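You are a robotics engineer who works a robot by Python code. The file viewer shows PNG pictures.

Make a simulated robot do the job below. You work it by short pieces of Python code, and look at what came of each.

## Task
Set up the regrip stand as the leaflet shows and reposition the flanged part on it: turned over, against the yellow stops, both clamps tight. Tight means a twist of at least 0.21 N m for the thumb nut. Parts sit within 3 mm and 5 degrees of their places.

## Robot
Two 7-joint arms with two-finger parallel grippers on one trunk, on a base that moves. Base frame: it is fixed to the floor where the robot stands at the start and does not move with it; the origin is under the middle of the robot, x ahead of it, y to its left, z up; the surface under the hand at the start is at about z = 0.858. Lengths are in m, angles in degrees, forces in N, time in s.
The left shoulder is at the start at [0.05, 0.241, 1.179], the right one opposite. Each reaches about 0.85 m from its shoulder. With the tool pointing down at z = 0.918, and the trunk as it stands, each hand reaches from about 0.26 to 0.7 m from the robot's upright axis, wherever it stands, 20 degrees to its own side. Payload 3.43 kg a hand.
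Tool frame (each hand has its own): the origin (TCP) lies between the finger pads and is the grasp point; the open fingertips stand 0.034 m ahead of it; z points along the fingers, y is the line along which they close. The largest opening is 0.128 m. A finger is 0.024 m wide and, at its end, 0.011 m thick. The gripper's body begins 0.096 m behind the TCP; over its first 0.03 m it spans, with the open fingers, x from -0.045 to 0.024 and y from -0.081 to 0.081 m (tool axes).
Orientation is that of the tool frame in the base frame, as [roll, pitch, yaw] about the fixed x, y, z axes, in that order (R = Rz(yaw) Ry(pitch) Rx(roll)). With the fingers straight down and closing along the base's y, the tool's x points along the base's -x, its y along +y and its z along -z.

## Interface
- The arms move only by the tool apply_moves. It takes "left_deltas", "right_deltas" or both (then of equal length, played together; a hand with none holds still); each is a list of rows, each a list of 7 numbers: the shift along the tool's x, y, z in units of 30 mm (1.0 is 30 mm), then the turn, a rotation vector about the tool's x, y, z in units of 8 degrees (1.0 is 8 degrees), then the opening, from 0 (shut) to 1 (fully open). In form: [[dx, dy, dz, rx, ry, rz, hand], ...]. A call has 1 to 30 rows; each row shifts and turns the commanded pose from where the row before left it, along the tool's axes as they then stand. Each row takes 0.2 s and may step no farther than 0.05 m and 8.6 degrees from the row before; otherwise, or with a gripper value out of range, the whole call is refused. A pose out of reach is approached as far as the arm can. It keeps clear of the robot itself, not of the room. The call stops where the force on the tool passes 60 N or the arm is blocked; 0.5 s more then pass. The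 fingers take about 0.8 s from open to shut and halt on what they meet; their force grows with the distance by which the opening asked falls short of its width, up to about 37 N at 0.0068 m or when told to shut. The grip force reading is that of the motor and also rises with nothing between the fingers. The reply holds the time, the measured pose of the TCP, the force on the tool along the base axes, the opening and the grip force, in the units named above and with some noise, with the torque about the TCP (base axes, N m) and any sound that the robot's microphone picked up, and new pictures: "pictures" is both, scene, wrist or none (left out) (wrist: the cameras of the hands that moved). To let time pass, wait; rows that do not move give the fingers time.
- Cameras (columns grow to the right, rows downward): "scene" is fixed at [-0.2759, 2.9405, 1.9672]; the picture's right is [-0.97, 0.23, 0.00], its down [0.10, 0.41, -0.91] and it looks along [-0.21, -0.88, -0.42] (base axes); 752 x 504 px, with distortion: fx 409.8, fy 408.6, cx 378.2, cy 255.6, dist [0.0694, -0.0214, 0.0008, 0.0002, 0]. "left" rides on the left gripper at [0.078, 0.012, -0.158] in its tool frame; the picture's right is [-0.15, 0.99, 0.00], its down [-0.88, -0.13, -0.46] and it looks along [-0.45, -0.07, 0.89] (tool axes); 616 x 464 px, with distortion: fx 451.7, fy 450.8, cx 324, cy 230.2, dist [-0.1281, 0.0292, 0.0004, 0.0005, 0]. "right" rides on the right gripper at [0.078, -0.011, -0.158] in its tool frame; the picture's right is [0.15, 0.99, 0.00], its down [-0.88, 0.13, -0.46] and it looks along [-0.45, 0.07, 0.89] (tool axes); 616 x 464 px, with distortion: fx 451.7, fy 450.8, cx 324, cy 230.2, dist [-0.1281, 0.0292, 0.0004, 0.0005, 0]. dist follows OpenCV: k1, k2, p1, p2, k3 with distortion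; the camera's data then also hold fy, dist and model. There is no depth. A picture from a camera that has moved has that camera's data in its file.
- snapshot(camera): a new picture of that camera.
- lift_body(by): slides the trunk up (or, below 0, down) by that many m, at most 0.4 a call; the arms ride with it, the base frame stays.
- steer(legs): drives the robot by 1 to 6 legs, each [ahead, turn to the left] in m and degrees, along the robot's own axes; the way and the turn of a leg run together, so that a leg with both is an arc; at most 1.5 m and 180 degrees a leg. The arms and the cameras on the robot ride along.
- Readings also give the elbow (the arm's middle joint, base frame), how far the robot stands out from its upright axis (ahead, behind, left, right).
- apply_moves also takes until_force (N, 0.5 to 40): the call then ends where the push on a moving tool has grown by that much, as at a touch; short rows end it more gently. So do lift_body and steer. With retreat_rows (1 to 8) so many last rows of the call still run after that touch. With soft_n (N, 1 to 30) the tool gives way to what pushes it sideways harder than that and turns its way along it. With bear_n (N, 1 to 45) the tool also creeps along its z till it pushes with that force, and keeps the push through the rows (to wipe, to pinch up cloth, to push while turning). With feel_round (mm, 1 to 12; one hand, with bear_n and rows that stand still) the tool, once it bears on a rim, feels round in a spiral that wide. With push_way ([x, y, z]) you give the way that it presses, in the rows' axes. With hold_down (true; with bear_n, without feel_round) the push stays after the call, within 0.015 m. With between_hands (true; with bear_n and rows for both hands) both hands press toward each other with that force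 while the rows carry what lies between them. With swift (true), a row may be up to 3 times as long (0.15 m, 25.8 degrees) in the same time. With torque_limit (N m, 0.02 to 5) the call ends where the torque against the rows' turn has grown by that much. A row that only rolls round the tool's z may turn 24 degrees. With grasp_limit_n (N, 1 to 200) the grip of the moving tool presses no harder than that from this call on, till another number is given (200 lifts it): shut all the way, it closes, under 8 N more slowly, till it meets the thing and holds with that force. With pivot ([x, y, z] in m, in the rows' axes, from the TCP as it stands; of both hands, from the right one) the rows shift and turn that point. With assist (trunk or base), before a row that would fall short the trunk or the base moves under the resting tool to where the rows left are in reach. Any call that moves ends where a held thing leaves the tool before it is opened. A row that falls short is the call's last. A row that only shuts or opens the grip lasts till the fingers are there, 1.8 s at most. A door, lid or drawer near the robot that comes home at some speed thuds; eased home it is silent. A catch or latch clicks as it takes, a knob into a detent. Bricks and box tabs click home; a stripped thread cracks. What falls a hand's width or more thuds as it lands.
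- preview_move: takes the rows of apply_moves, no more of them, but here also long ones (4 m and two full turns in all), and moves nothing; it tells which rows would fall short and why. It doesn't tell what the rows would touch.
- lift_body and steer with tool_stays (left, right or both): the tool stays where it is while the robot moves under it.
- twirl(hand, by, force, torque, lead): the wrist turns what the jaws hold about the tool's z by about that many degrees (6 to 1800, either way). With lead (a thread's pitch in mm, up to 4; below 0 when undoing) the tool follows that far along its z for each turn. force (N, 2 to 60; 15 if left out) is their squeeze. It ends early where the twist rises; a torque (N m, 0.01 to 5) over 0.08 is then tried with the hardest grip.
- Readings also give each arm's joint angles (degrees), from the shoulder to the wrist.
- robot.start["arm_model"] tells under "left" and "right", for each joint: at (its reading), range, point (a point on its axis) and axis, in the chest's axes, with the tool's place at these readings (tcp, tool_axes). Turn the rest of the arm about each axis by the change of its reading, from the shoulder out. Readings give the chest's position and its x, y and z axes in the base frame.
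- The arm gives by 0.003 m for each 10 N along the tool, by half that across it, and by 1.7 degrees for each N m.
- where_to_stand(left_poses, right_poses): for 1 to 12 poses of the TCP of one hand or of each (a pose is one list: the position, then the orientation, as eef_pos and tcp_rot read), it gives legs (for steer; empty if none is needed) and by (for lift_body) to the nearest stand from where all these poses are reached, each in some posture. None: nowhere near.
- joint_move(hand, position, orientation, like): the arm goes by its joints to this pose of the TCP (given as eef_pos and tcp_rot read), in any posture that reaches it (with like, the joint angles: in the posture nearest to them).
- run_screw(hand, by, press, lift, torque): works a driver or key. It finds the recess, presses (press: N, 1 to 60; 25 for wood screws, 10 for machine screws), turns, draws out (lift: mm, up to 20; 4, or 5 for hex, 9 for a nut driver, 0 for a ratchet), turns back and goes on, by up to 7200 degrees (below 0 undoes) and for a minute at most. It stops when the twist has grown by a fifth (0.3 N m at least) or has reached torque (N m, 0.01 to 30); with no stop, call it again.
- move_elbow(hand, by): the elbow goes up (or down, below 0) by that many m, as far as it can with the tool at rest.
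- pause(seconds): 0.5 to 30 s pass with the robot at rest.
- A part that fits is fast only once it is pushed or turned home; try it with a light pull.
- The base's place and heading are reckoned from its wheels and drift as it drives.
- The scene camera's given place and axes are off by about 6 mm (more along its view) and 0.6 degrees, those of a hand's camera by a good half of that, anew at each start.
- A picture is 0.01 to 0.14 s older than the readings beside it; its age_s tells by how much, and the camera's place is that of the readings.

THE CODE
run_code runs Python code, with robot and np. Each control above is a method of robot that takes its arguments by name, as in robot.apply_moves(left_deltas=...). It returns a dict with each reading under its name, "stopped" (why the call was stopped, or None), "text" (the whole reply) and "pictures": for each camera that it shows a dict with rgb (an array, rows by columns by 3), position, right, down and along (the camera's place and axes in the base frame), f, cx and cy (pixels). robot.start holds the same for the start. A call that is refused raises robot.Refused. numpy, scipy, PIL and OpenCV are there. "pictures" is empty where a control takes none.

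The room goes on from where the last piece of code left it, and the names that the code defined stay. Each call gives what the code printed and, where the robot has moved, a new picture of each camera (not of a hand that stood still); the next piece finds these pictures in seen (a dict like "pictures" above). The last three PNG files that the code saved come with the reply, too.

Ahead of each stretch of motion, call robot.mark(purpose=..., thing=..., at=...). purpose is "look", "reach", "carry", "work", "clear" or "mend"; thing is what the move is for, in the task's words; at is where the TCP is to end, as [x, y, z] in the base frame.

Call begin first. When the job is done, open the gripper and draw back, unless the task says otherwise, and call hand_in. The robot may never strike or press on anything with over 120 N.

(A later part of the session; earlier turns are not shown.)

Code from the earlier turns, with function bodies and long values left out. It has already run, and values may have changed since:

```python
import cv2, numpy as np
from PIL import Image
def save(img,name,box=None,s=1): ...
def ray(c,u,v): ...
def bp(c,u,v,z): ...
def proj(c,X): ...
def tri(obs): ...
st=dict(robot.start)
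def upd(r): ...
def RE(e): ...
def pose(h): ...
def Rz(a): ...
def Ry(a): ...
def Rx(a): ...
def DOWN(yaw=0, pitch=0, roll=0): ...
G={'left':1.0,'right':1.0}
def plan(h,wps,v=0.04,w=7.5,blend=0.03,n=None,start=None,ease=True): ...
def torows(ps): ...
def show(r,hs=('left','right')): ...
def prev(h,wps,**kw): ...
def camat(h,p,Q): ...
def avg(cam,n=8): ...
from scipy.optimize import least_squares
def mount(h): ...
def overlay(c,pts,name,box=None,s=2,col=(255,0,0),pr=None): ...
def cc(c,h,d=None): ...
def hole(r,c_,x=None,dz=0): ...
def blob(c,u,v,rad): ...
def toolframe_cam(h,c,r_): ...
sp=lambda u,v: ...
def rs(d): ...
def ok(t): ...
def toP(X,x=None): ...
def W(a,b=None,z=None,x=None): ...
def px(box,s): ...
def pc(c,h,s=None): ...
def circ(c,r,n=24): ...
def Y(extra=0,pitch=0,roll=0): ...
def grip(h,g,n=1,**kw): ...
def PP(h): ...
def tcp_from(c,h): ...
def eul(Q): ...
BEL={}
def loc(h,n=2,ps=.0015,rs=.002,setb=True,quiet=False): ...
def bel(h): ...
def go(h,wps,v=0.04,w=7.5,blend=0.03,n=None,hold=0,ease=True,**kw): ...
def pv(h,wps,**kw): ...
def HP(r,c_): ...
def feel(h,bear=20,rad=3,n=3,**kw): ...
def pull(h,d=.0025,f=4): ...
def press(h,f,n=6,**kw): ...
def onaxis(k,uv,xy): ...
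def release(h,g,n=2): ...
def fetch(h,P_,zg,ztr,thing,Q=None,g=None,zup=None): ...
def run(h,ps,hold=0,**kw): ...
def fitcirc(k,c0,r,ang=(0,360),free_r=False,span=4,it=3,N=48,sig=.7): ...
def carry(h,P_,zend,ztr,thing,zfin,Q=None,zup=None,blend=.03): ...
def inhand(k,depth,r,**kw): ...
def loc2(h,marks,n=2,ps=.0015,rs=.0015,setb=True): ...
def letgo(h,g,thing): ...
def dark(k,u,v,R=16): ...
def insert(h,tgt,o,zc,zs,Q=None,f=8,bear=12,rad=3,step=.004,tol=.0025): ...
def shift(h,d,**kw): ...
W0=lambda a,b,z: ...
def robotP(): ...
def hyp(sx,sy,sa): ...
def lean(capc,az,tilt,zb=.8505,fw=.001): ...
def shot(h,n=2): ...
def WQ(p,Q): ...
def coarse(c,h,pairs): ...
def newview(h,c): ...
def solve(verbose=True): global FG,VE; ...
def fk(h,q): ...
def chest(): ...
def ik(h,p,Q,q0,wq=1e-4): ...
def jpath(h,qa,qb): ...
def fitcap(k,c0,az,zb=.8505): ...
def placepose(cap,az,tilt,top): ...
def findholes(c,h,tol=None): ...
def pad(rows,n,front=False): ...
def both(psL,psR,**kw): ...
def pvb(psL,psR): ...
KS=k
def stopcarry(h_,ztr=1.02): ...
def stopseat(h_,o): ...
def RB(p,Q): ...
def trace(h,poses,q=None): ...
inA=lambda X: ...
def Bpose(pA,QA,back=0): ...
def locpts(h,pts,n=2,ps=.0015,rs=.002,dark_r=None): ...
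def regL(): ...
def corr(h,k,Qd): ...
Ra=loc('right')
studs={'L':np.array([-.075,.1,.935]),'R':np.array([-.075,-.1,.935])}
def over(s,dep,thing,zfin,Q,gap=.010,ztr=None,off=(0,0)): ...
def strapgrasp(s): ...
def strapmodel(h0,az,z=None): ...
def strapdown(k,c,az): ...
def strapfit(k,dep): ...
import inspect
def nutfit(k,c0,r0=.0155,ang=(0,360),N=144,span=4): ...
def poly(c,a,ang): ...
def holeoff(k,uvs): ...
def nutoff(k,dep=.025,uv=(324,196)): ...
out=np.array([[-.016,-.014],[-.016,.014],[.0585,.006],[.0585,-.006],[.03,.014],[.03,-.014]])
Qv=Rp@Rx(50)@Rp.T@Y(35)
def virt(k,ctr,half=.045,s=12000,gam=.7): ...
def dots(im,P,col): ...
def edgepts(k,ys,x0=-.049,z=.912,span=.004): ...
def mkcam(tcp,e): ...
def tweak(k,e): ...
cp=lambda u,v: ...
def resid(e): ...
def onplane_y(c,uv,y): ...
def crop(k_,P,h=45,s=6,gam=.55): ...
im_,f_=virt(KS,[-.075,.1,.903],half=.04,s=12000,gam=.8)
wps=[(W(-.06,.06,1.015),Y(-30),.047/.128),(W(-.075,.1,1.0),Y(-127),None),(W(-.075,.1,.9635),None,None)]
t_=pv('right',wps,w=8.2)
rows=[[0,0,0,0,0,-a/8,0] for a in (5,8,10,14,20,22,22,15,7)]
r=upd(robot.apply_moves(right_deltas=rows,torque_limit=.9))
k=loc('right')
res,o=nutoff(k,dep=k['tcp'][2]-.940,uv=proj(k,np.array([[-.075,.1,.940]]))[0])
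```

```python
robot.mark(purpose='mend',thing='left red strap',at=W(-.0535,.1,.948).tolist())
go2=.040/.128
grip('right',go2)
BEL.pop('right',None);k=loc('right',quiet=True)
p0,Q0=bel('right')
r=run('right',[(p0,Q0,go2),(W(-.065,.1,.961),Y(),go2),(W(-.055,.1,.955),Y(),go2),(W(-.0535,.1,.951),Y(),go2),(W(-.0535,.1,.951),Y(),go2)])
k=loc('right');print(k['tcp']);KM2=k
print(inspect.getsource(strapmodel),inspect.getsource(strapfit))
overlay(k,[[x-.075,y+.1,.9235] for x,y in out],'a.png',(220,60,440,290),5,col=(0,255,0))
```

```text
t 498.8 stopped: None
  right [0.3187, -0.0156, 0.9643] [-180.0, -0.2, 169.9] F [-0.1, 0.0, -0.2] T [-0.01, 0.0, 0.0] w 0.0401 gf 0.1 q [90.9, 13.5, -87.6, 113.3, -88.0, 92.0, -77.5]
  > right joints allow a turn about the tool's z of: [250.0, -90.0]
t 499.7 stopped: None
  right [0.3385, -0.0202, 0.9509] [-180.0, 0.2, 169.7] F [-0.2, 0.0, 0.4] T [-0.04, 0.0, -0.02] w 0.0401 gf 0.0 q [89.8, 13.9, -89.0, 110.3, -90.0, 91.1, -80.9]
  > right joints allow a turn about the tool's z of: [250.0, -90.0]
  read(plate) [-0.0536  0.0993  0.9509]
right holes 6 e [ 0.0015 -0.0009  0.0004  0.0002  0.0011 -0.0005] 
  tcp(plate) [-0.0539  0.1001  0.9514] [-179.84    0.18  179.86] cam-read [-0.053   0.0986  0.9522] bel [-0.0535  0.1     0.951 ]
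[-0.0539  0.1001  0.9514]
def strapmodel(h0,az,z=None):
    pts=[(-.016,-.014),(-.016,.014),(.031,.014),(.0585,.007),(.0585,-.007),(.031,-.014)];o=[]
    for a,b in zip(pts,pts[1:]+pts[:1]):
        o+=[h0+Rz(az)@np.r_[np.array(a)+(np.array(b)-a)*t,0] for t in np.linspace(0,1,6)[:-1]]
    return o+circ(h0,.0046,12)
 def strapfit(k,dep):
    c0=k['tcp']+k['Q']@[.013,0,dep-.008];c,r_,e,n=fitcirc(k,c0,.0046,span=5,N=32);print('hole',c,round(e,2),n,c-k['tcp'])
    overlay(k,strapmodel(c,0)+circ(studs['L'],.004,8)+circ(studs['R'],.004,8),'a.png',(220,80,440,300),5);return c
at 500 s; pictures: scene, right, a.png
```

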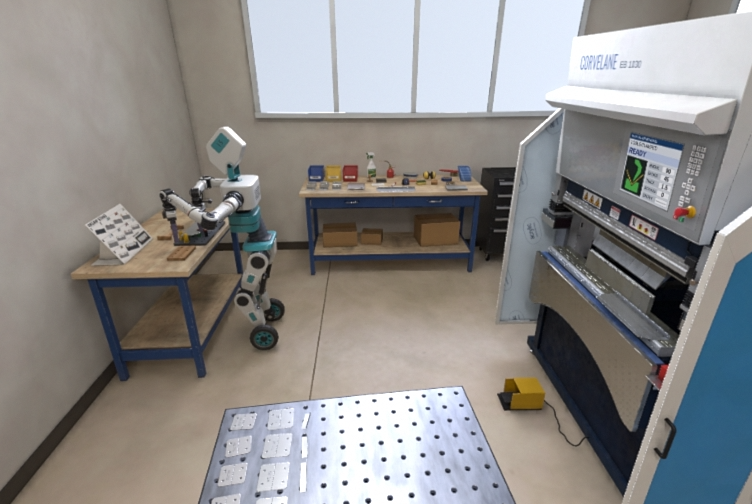

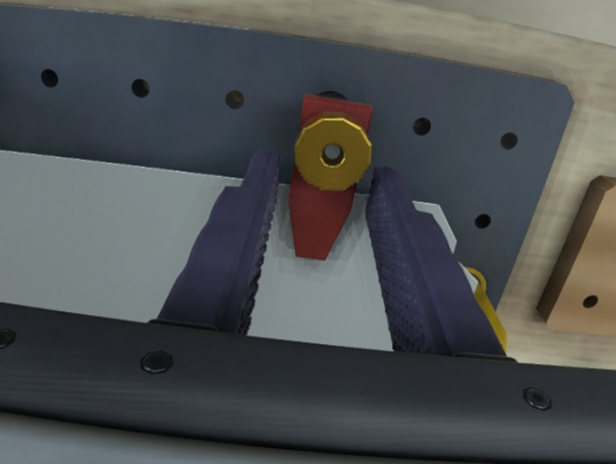

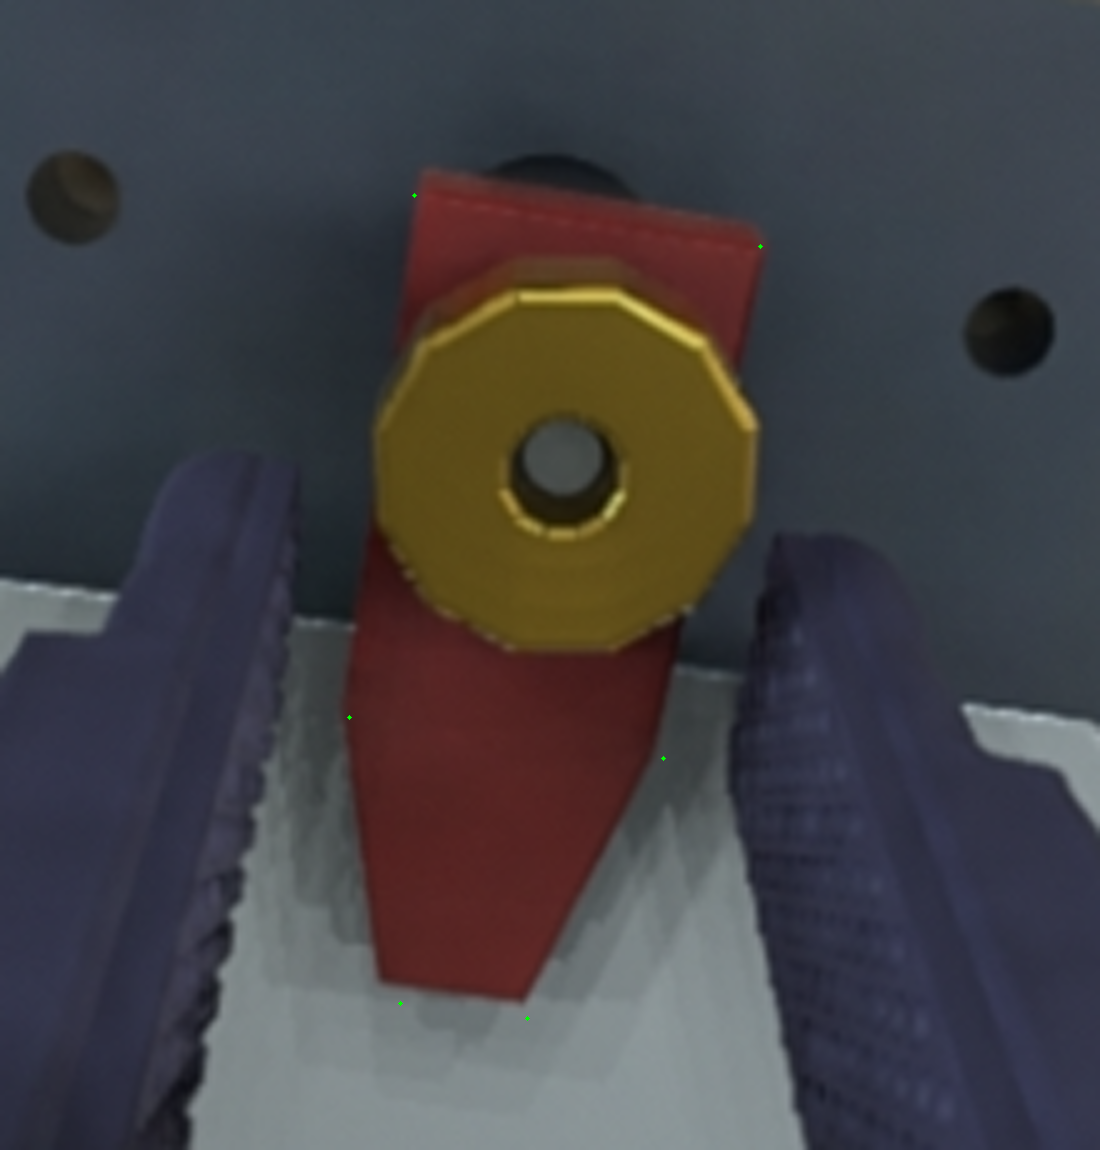

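```python
grip('right',0)
k=loc('right');print(k['tcp']);KM3=k;z0=k['tcp'][2]
p0,Q0=bel('right');x0,y0=k['tcp'][:2]
r=run('right',[(p0,Q0,0)]+[(W(x0+dx,.1,z0-dz),Y(),0) for dx,dz in ((.0005,0),(.0006,.001),(.0006,.002),(.0006,.003),(.0006,.0045))],until_force=6)
k=loc('right');print(k['tcp'],'sunk',z0-k['tcp'][2]);KM4=k
overlay(KM3,[[x-.075,y+.1,.9235] for x,y in out],'a.png',(220,60,440,290),4,col=(0,255,0))
overlay(k,[[x-.075,y+.1,.9235] for x,y in out],'b.png',(220,60,440,290),4,col=(0,255,0))
```

```text
t 500.5 stopped: None
  right [0.3385, -0.0203, 0.9509] [-180.0, 0.2, 169.7] F [0.0, 0.2, -0.3] T [-0.03, -0.02, -0.02] w 0.0273 gf 37.2 q [89.8, 13.9, -89.0, 110.3, -90.1, 91.1, -80.9]
  > right joints allow a turn about the tool's z of: [250.0, -90.0]
right holes 6 e [ 0.0015 -0.0009  0.0003  0.0002  0.001  -0.0004] 
  tcp(plate) [-0.0538  0.1001  0.9514] [-179.86    0.21  179.85] cam-read [-0.0529  0.0985  0.9522] bel [-0.0539  0.1001  0.9514]
[-0.0538  0.1001  0.9514]
t 502.1 stopped: stopped in row 5 (right hand): the force on the tool changed by as much as was asked; the commanded pose now lies on the row's line, as far along as the tool got
  right [0.3386, -0.0201, 0.9509] [179.7, 0.3, 169.8] F [1.1, 0.8, 0.2] T [0.01, -0.01, 0.01] w 0.0273 gf 36.6 q [89.7, 14.2, -88.9, 110.6, -90.2, 90.8, -80.9]
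  > right joints allow a turn about the tool's z of: [250.0, -90.0]
  > stopped in row 5 (right hand): the force on the tool changed by as much as was asked; the commanded pose now lies on the row's line, as far along as the tool got
  read(plate) [-0.0535  0.0994  0.9509]
right holes 6 e [ 0.0011 -0.0003  0.0008  0.0001  0.0004 -0.0008] 
  tcp(plate) [-0.0538  0.1001  0.9514] [179.68   0.23 179.88] cam-read [-0.0537  0.099   0.9523] bel None
[-0.0538  0.1001  0.9514] sunk -5.173690831528077e-06
at 502 s; pictures: scene, right, a.png, b.png
```

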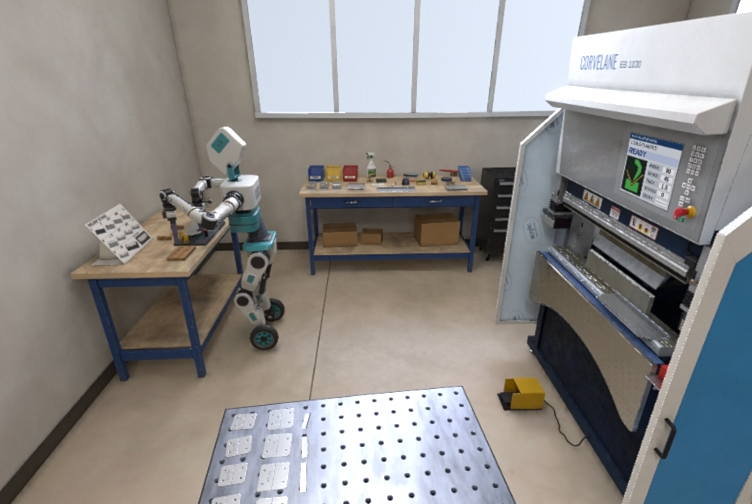

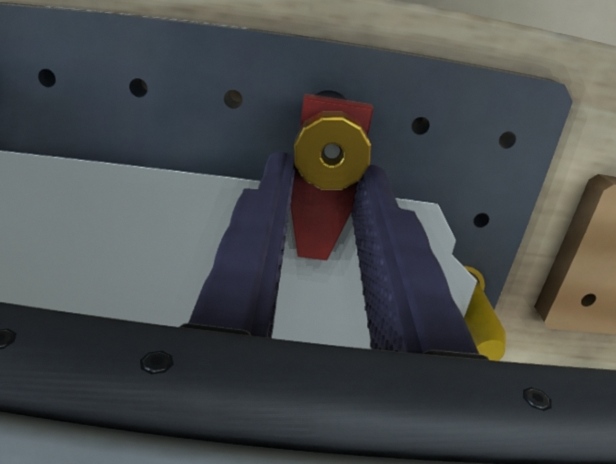

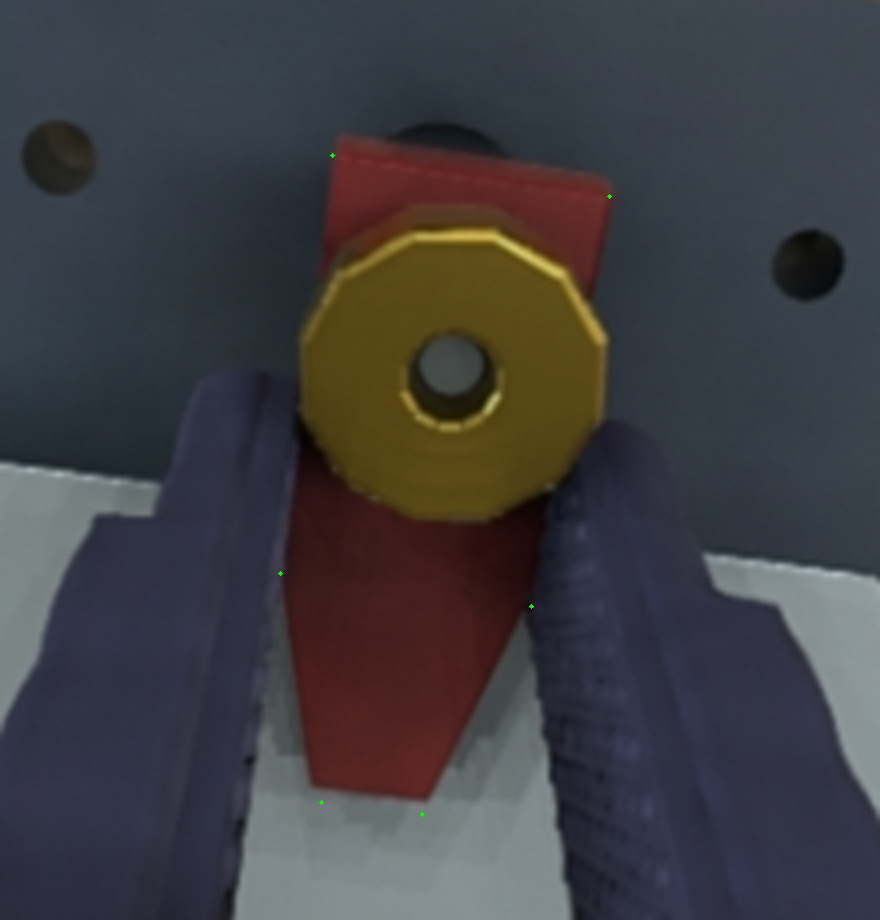

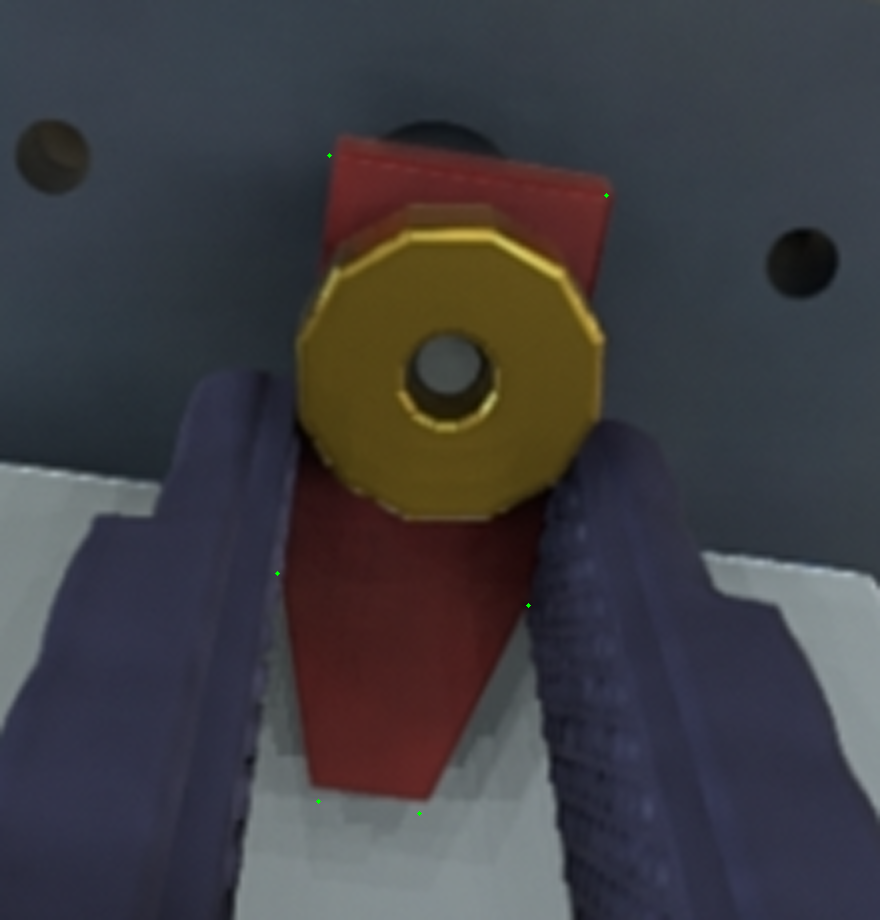

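```python
r=feel('right',8,2)
print([l for l in r['text'].split('\n') if not l.startswith(('left','right_','chest','stands','trunk','robot'))])
k=loc('right');print(k['tcp'],'sunk',z0-k['tcp'][2]);KM5=k
overlay(k,[[x-.075,y+.1,.9235] for x,y in out],'a.png',(220,60,440,290),4,col=(0,255,0))
```

```text
t 518.7 stopped: None
  right [0.3377, -0.0211, 0.949] [179.8, 0.7, 169.4] F [-0.1, 1.0, 8.9] T [0.0, 0.02, -0.05] w 0.0273 gf 36.3 q [89.3, 14.2, -89.0, 110.9, -91.0, 90.9, -80.3]
  > right joints allow a turn about the tool's z of: [250.0, -90.0]
  > the right tool went since the first touch: [-0.0002, -0.0007, -0.0022]
  read(plate) [-0.0542  0.0983  0.949 ]
['t: 518.7', "right joints allow a turn about the tool's z of: [250.0, -90.0]", 'the right tool went since the first touch: [-0.0002, -0.0007, -0.0022]']
right holes 6 e [ 0.0015 -0.0007 -0.0002  0.0002  0.0002  0.0006] 
  tcp(plate) [-0.0538  0.0993  0.9492] [179.82   0.58 179.52] cam-read [-0.0528  0.0979  0.9493] bel None
[-0.0538  0.0993  0.9492] sunk 0.0022663584220568023
at 519 s; pictures: scene, a.png
```

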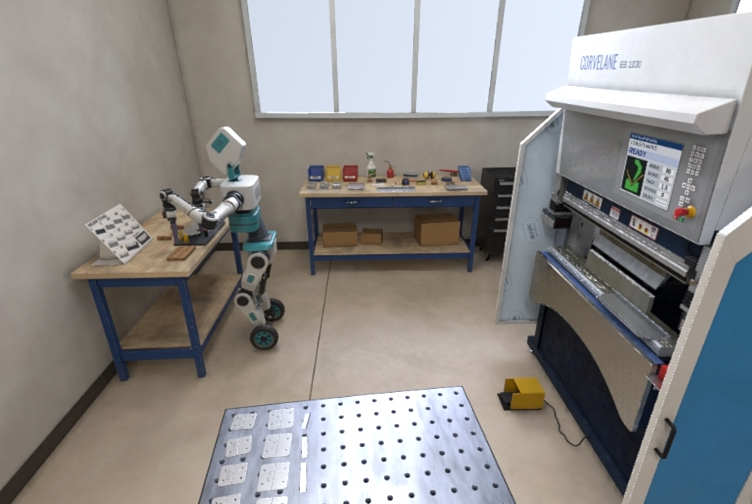

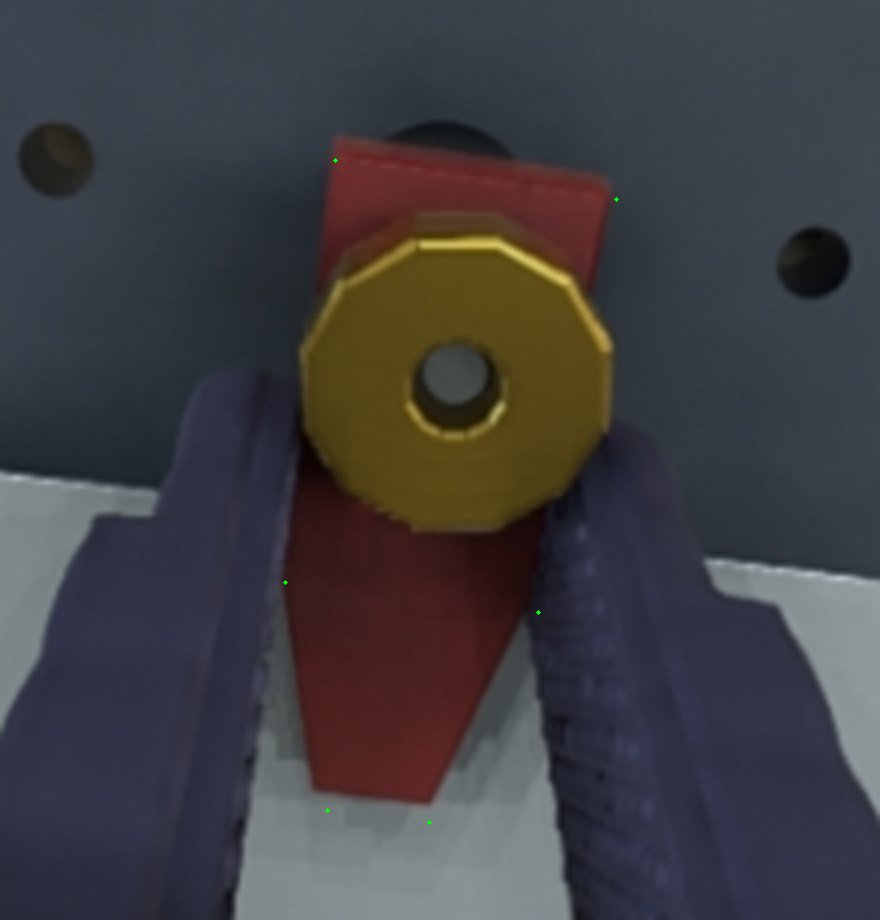

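```python
robot.mark(purpose='mend',thing='left thumb nut',at=W(-.075,.1,.961).tolist())
grip('right',go2)
k=loc('right');KM6=k
overlay(k,[[x-.075,y+.1,.921] for x,y in out],'a.png',(220,60,440,290),4,col=(0,255,0))
p0,Q0=bel('right')
r=run('right',[(p0,Q0,go2),(W(-.055,.1,.956),Y(),go2),(W(-.063,.1,.9625),Y(3),go2),(W(-.072,.1,.9638),Y(7),go2),(W(-.075,.1,.9638),Y(9),go2),(W(-.075,.1,.9638),Y(9),go2)])
k=loc('right');print(k['tcp'])
res,o=nutoff(k,dep=k['tcp'][2]-.940,uv=proj(k,np.array([[-.075,.1,.940]]))[0])
overlay(k,poly(*res[:3])+[[x-.075,y+.1,.921] for x,y in out],'b.png',(220,90,440,310),4,col=(0,255,0))
```

```text
t 519.9 stopped: None
  right [0.3375, -0.0211, 0.9491] [179.9, 0.7, 169.4] F [-0.7, 0.0, 0.4] T [0.0, -0.03, 0.02] w 0.0399 gf 0.1 q [89.4, 14.1, -89.0, 110.9, -91.0, 91.0, -80.2]
  > right joints allow a turn about the tool's z of: [250.0, -90.0]
right holes 6 e [ 0.0015 -0.0008 -0.0002  0.0002  0.0004  0.0005] 
  tcp(plate) [-0.054   0.0994  0.9493] [179.91   0.61 179.58] cam-read [-0.053   0.098   0.9495] bel [-0.0538  0.0993  0.9492]
t 521.1 stopped: None
  right [0.3164, -0.0168, 0.9604] [179.8, 0.0, 179.4] F [-0.5, 0.1, 0.1] T [-0.01, 0.01, 0.01] w 0.0399 gf 0.1 q [90.0, 13.8, -87.7, 114.2, -89.0, 91.8, -86.5]
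  > right joints allow a turn about the tool's z of: [260.0, -80.0]
  read(plate) [-0.076   0.0988  0.9604]
right holes 5 e [ 0.0008 -0.0004  0.0002 -0.      0.0005  0.0009] 
  tcp(plate) [-0.0759  0.0994  0.9596] [ 179.73   -0.06 -170.46] cam-read [-0.0754  0.0986  0.9599] bel [-0.075   0.1     0.9638]
[-0.0759  0.0994  0.9596]
nut (array([-0.0747,  0.1   ,  0.94  ]), np.float64(0.014398601026774965), np.float64(8.458862165126991), np.float64(0.08142149144492547)) tool offset [-0.0013  0.0003  0.0196] hole [-0.0012  0.0003  0.0196]
at 521 s; pictures: scene, right, a.png, b.png
```

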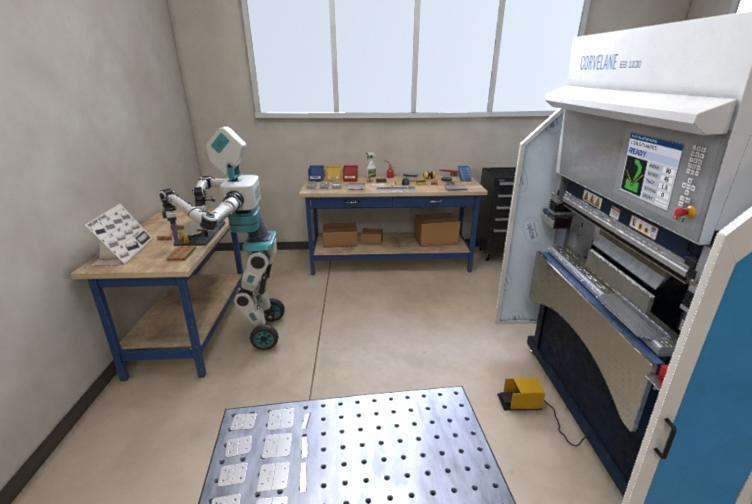

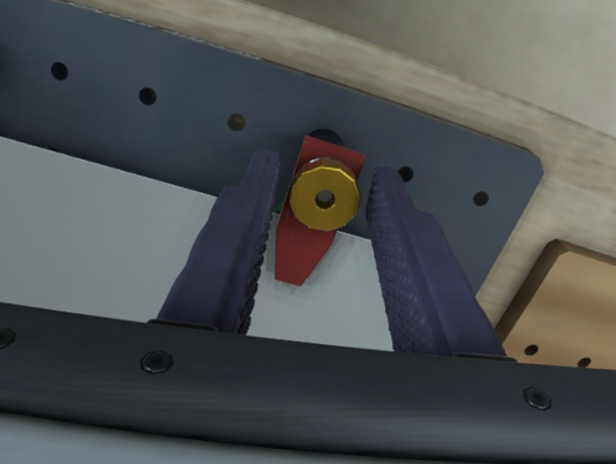

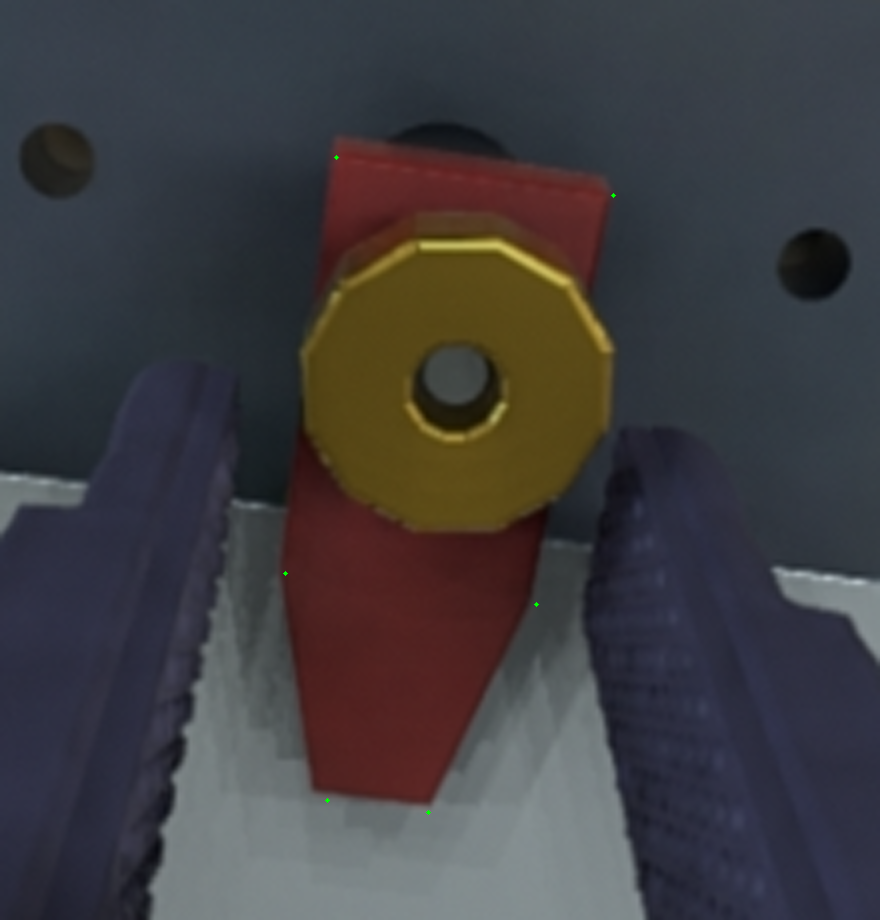

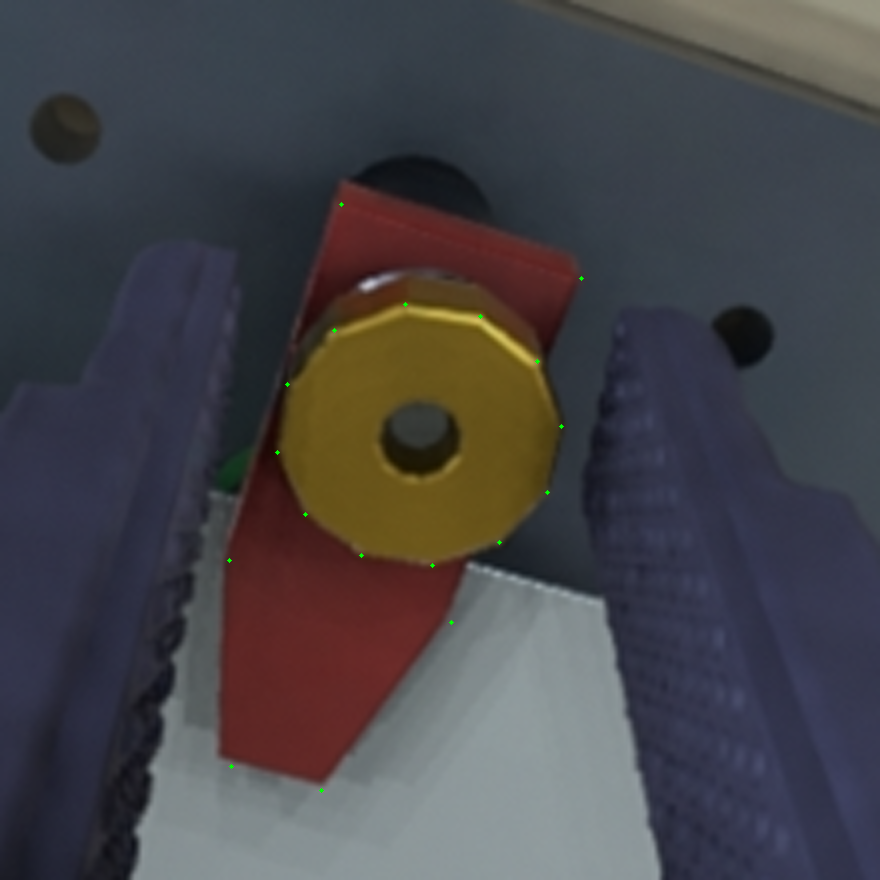

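```python
robot.mark(purpose='work',thing='thumb nut',at=W(-.075,.1,.960).tolist())
r=upd(robot.apply_moves(right_deltas=[[-.001/.03,.0003/.03,-.003/.03,0,0,0,go2],[0,0,0,0,0,0,go2]]));BEL.pop('right',None)
k=loc('right');res,o=nutoff(k,dep=k['tcp'][2]-.940,uv=proj(k,np.array([[-.075,.1,.940]]))[0])
if abs(o[0])<.0013 and k['tcp'][2]>.961:
    r=upd(robot.twirl(hand='right',by=1080,force=20,torque=.32,lead=1.25));BEL.pop('right',None)
    print([l for l in r['text'].split('\n') if not l.startswith(('left','chest','stands','trunk','robot'))]);print(PP('right'))
    k=loc('right');KL2=k
overlay(k,[[x-.075,y+.1,.921] for x,y in out],'a.png',(180,20,480,320),3,col=(0,255,0))
```

```text
right holes 5 e [ 0.0007 -0.0011 -0.0006  0.0005  0.0007 -0.0007] 
  tcp(plate) [-0.0747  0.0993  0.9626] [ 179.69   -0.01 -170.53] cam-read [-0.0732  0.099   0.9626] bel None
nut (array([-0.0748,  0.1   ,  0.94  ]), np.float64(0.014431544125235387), np.float64(8.560603209425633), np.float64(0.08170083577825701)) tool offset [0.     0.0006 0.0226] hole [0.0002 0.0005 0.0226]
['t: 568.7', 'right_eef_pos: [0.3165, -0.0152, 0.9612]', 'right_tcp_rot: [-180.0, -0.2, -15.0]', 'right_force: [0.4, 0.7, -0.2]', 'right_mean force: [0.13, -0.14, -0.09]', 'right_ft_torque: [0.01, 0.0, -0.01]', 'right_grip_width: 0.0435', 'right_finger_force: 0.1', 'right_joint angles: [87.2, 13.2, -85.0, 114.0, -91.0, 95.2, 107.9]', 'right_elbow: [0.3128, -0.3151, 1.1711]', 'fingers rolled: 745.0', 'strokes: 6', 'stopped: the twist at the wrist rose to the torque asked for']
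[-0.0762  0.1004  0.9612]
right holes 5 e [ 0.0017  0.001   0.0016 -0.0005  0.0003 -0.0002] 
  tcp(plate) [-0.0756  0.1     0.9601] [180.    -0.24  -4.74] cam-read [-0.074   0.1019  0.961 ] bel None
at 569 s; pictures: scene, right, a.png
```

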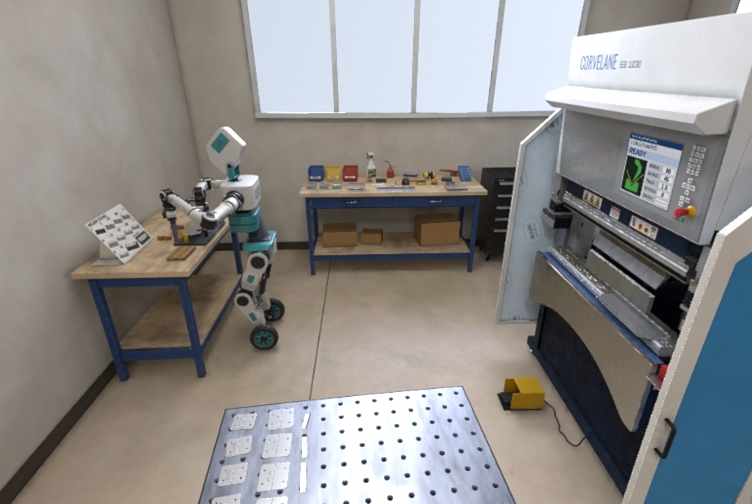

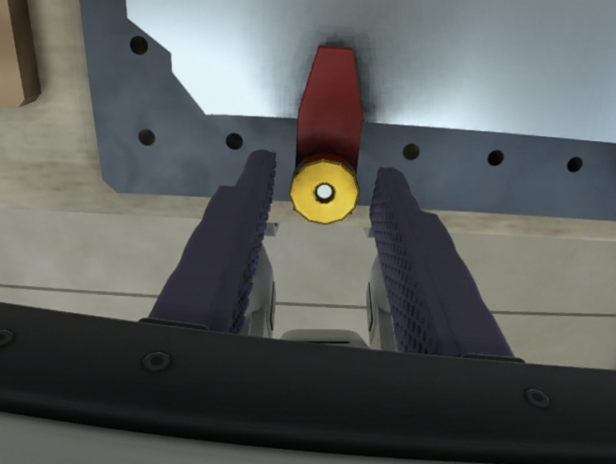

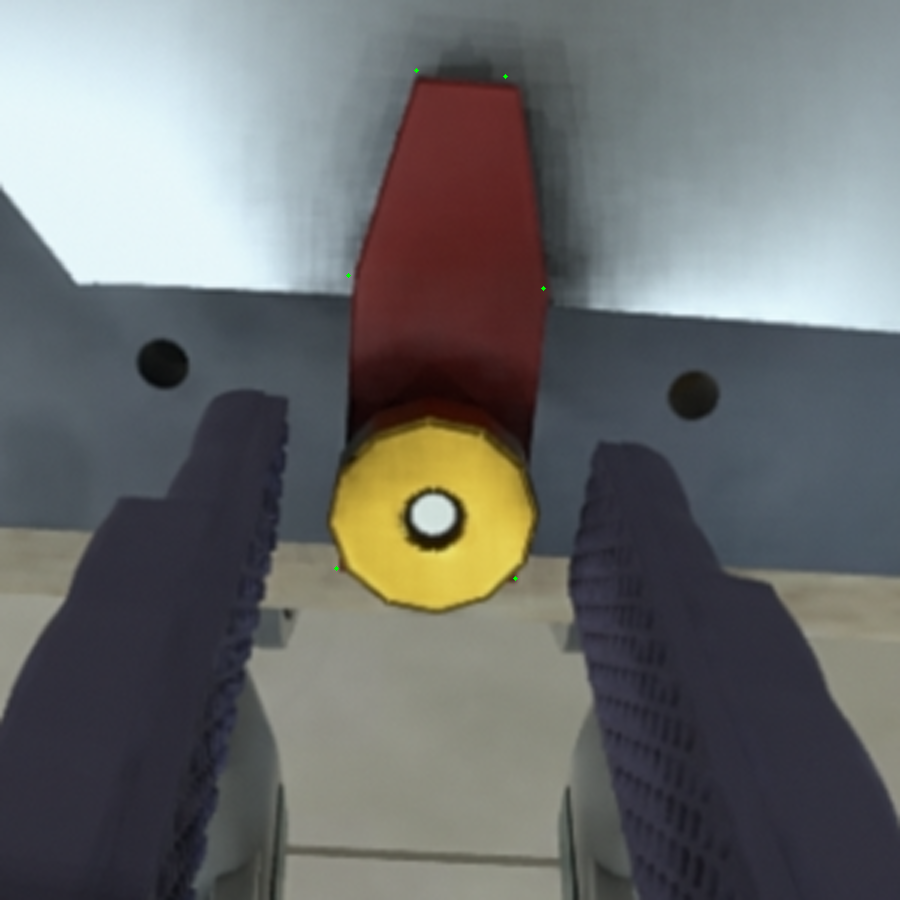

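```python
G['right']=st['right_grip_width']/.128
p0,Q0=bel('right')
for tgt in ((.03,-.01,1.15),(.03,-.01,1.12),(.03,-.01,1.09)):
    wps=[(np.r_[p0[:2],1.02],None,None),(W(*tgt),None,1.0)]
    t_=pv('right',wps);print(tgt,t_)
    if 'every row' in t_: break
robot.mark(purpose='clear',thing='regrip stand',at=W(*tgt).tolist())
r=go('right',wps,blend=.04)
k=loc('right',n=4);KF=k
save(k['rgb'],'a.png',None,2)
```

```text
(0.03, -0.01, 1.15) every row is in reach
t 570.8 stopped: None
  right [0.4027, -0.1441, 1.1507] [-179.6, -0.1, -14.7] F [0.4, 0.2, 0.4] T [-0.03, -0.01, 0.01] w 0.128 gf 0.0 q [116.2, 29.3, -86.6, 94.5, -65.5, 103.4, 76.1]
  > right joints allow a turn about the tool's z of: [130.0, -250.0]
  read(plate) [ 0.0312 -0.0115  1.1507]
right holes 2 e [0. 0. 0. 0. 0. 0.] 
  tcp(plate) [ 0.0316 -0.0086  1.1517] [-179.64   -0.2    -4.65] cam-read [ 0.0316 -0.0086  1.1517] bel [ 0.03 -0.01  1.15]
at 571 s; pictures: scene, right, a.png
```

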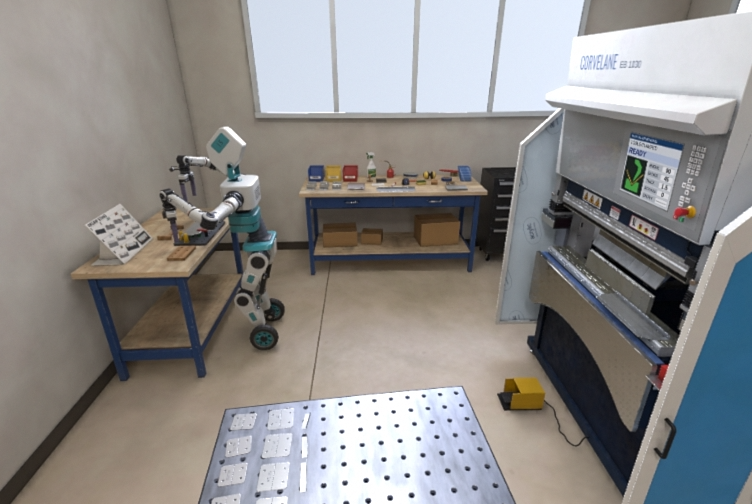

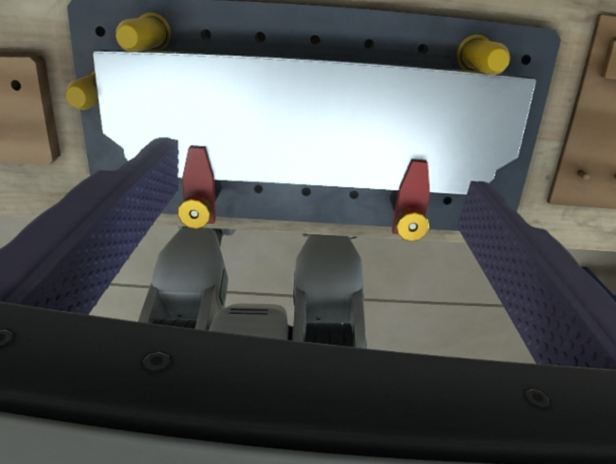

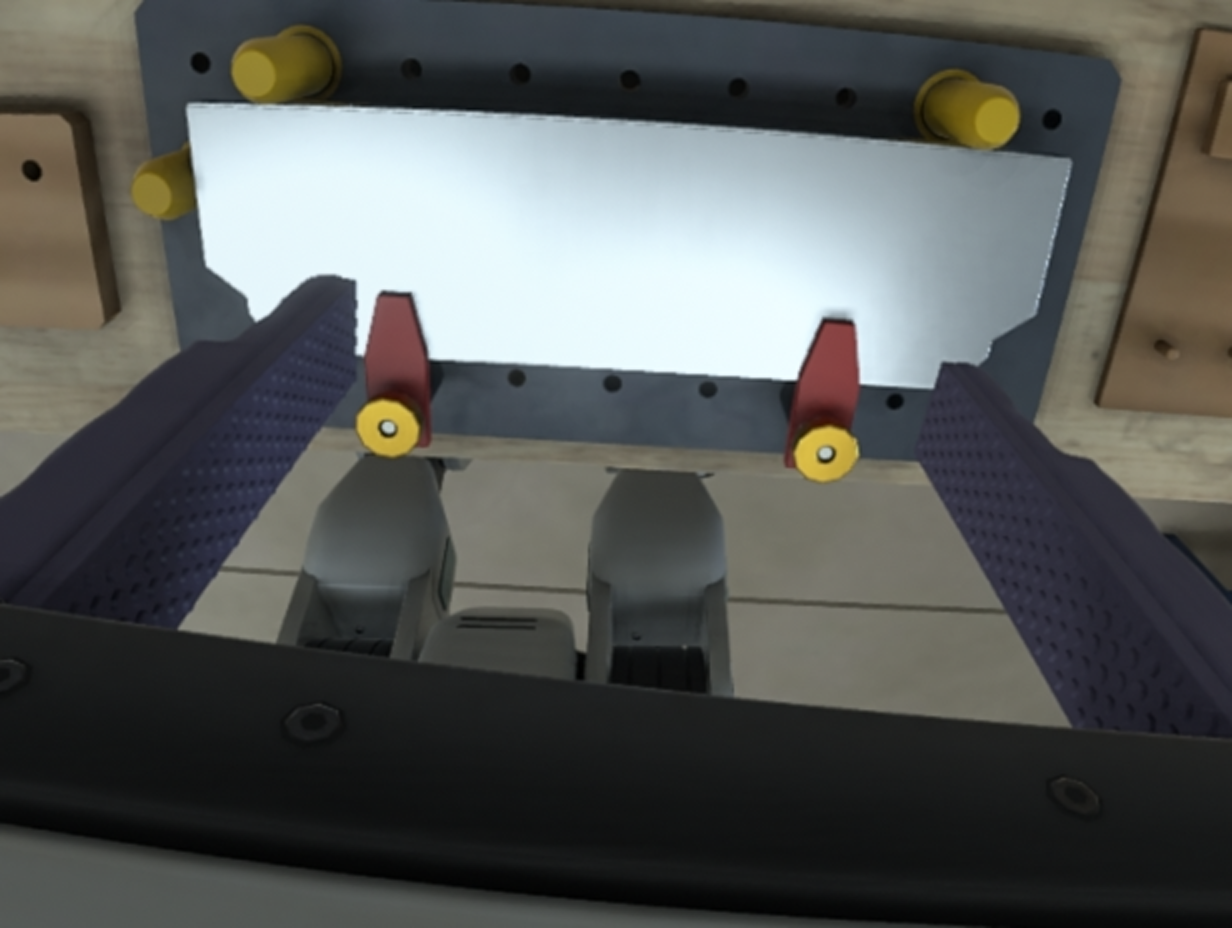

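```python
k=KF;HP=[];HU=[]
for (u,v),nom in [((200,63),(.075,.2)),((411,69),(.075,.1)),((520,74),(.075,.05)),((629,79),(.075,0)),((738,88),(.075,-.05)),((846,98),(.075,-.1)),((1051,119),(.075,-.2)),((517,378),(-.075,.05)),((612,384),(-.075,0)),((708,389),(-.075,-.05)),((894,401),(-.075,-.15))]:
    c0=np.array(bp(k,u/2-.25,v/2-.25,.868)).ravel();c_,r_,e,n=fitcirc(k,c0,.0048,span=3,N=24)
    HP.append([*nom,.868]);HU.append(proj(k,c_[None])[0])
HP=np.array(HP);HU=np.array(HU)
so=least_squares(lambda e:np.r_[(proj(tweak(k,e),HP)-HU).ravel()/.3,e[:3]/.002,e[3:]/.004],np.zeros(6),x_scale=.001,loss='soft_l1');kf=tweak(k,so.x);print(so.x,np.abs(so.fun[:-6]).mean()*.3)
for nom,(u,v) in (((.075,.15),(254,72)),((.075,-.15),(995,118)),((.025,.2),(152,192))):
    c0=np.array(bp(kf,u/2-.25,v/2-.25,.9275)).ravel();c_=fitcirc(kf,c0,.0085,free_r=True,span=2.5);print('stop top',nom,c_[0],round(c_[1],4),'off',c_[0][:2]-nom)
for nm_,(u,v) in (('back left',(187,103)),('back right',(1071,158)),('left end',(205,265)),('right end',(1037,316))): print(nm_,np.array(bp(kf,u/2-.25,v/2-.25,.9126)).ravel())
print('near edge',edgepts(kf,np.arange(-.06,.061,.03)))
for s_,pts in (('L',((380,294),(411,295))),('R',((821,321),(854,323)))):
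    a=np.mean([np.array(bp(kf,u/2-.25,v/2-.25,.921)).ravel() for u,v in pts],0);print(s_,a,np.degrees(np.arctan2(a[1]-studs[s_][1],a[0]-studs[s_][0])))
g_=np.clip(255*(k['rgb']/255.)**.8,0,255).astype(np.uint8)
Image.fromarray(np.hstack([cv2.resize(g_[0:130,50:200],None,fx=5,fy=5,interpolation=cv2.INTER_CUBIC),cv2.resize(g_[0:130,430:560],None,fx=5,fy=5,interpolation=cv2.INTER_CUBIC)])).save('a.png')
```

```text
[-0.0002 -0.0021 -0.0007 -0.0007  0.0018  0.001 ] 0.058652545642180545
stop top (0.075, 0.15) [0.0751 0.1503 0.9275] 0.009 off [0.0001 0.0003]
stop top (0.075, -0.15) [ 0.0761 -0.1507  0.9275] 0.0092 off [ 0.0011 -0.0007]
stop top (0.025, 0.2) [0.025  0.2005 0.9275] 0.0088 off [0.     0.0005]
back left [0.0614 0.1867 0.9126]
back right [ 0.0628 -0.1928  0.9126]
left end [-0.0097  0.1875  0.9126]
right end [-0.0093 -0.1948  0.9126]
near edge [[-0.06   -0.0497]
 [-0.03   -0.0497]
 [ 0.     -0.0497]
 [ 0.03   -0.0497]
 [ 0.06   -0.0499]]
L [-0.0168  0.0973  0.921 ] -2.6126162759605913
R [-0.017  -0.0995  0.921 ] 0.5323947134025786
at 571 s; pictures: a.png
```

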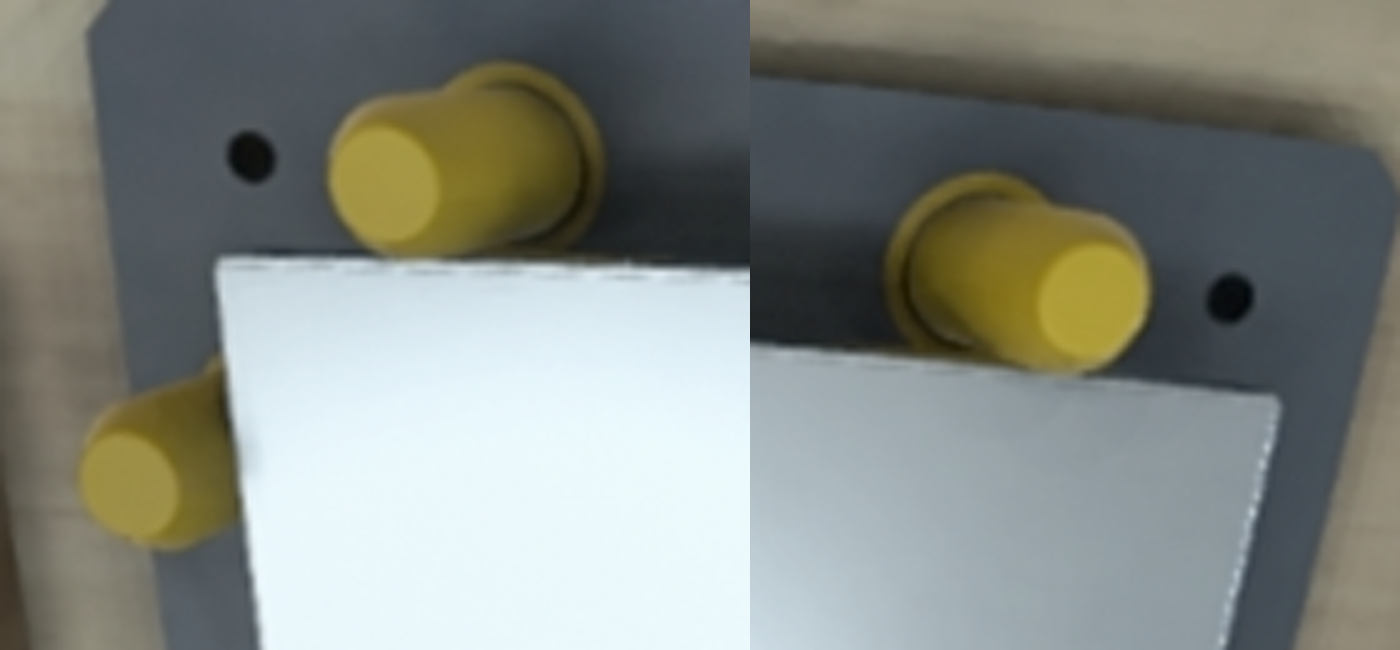

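Request:
hand_in()

```text
Handed in.
```

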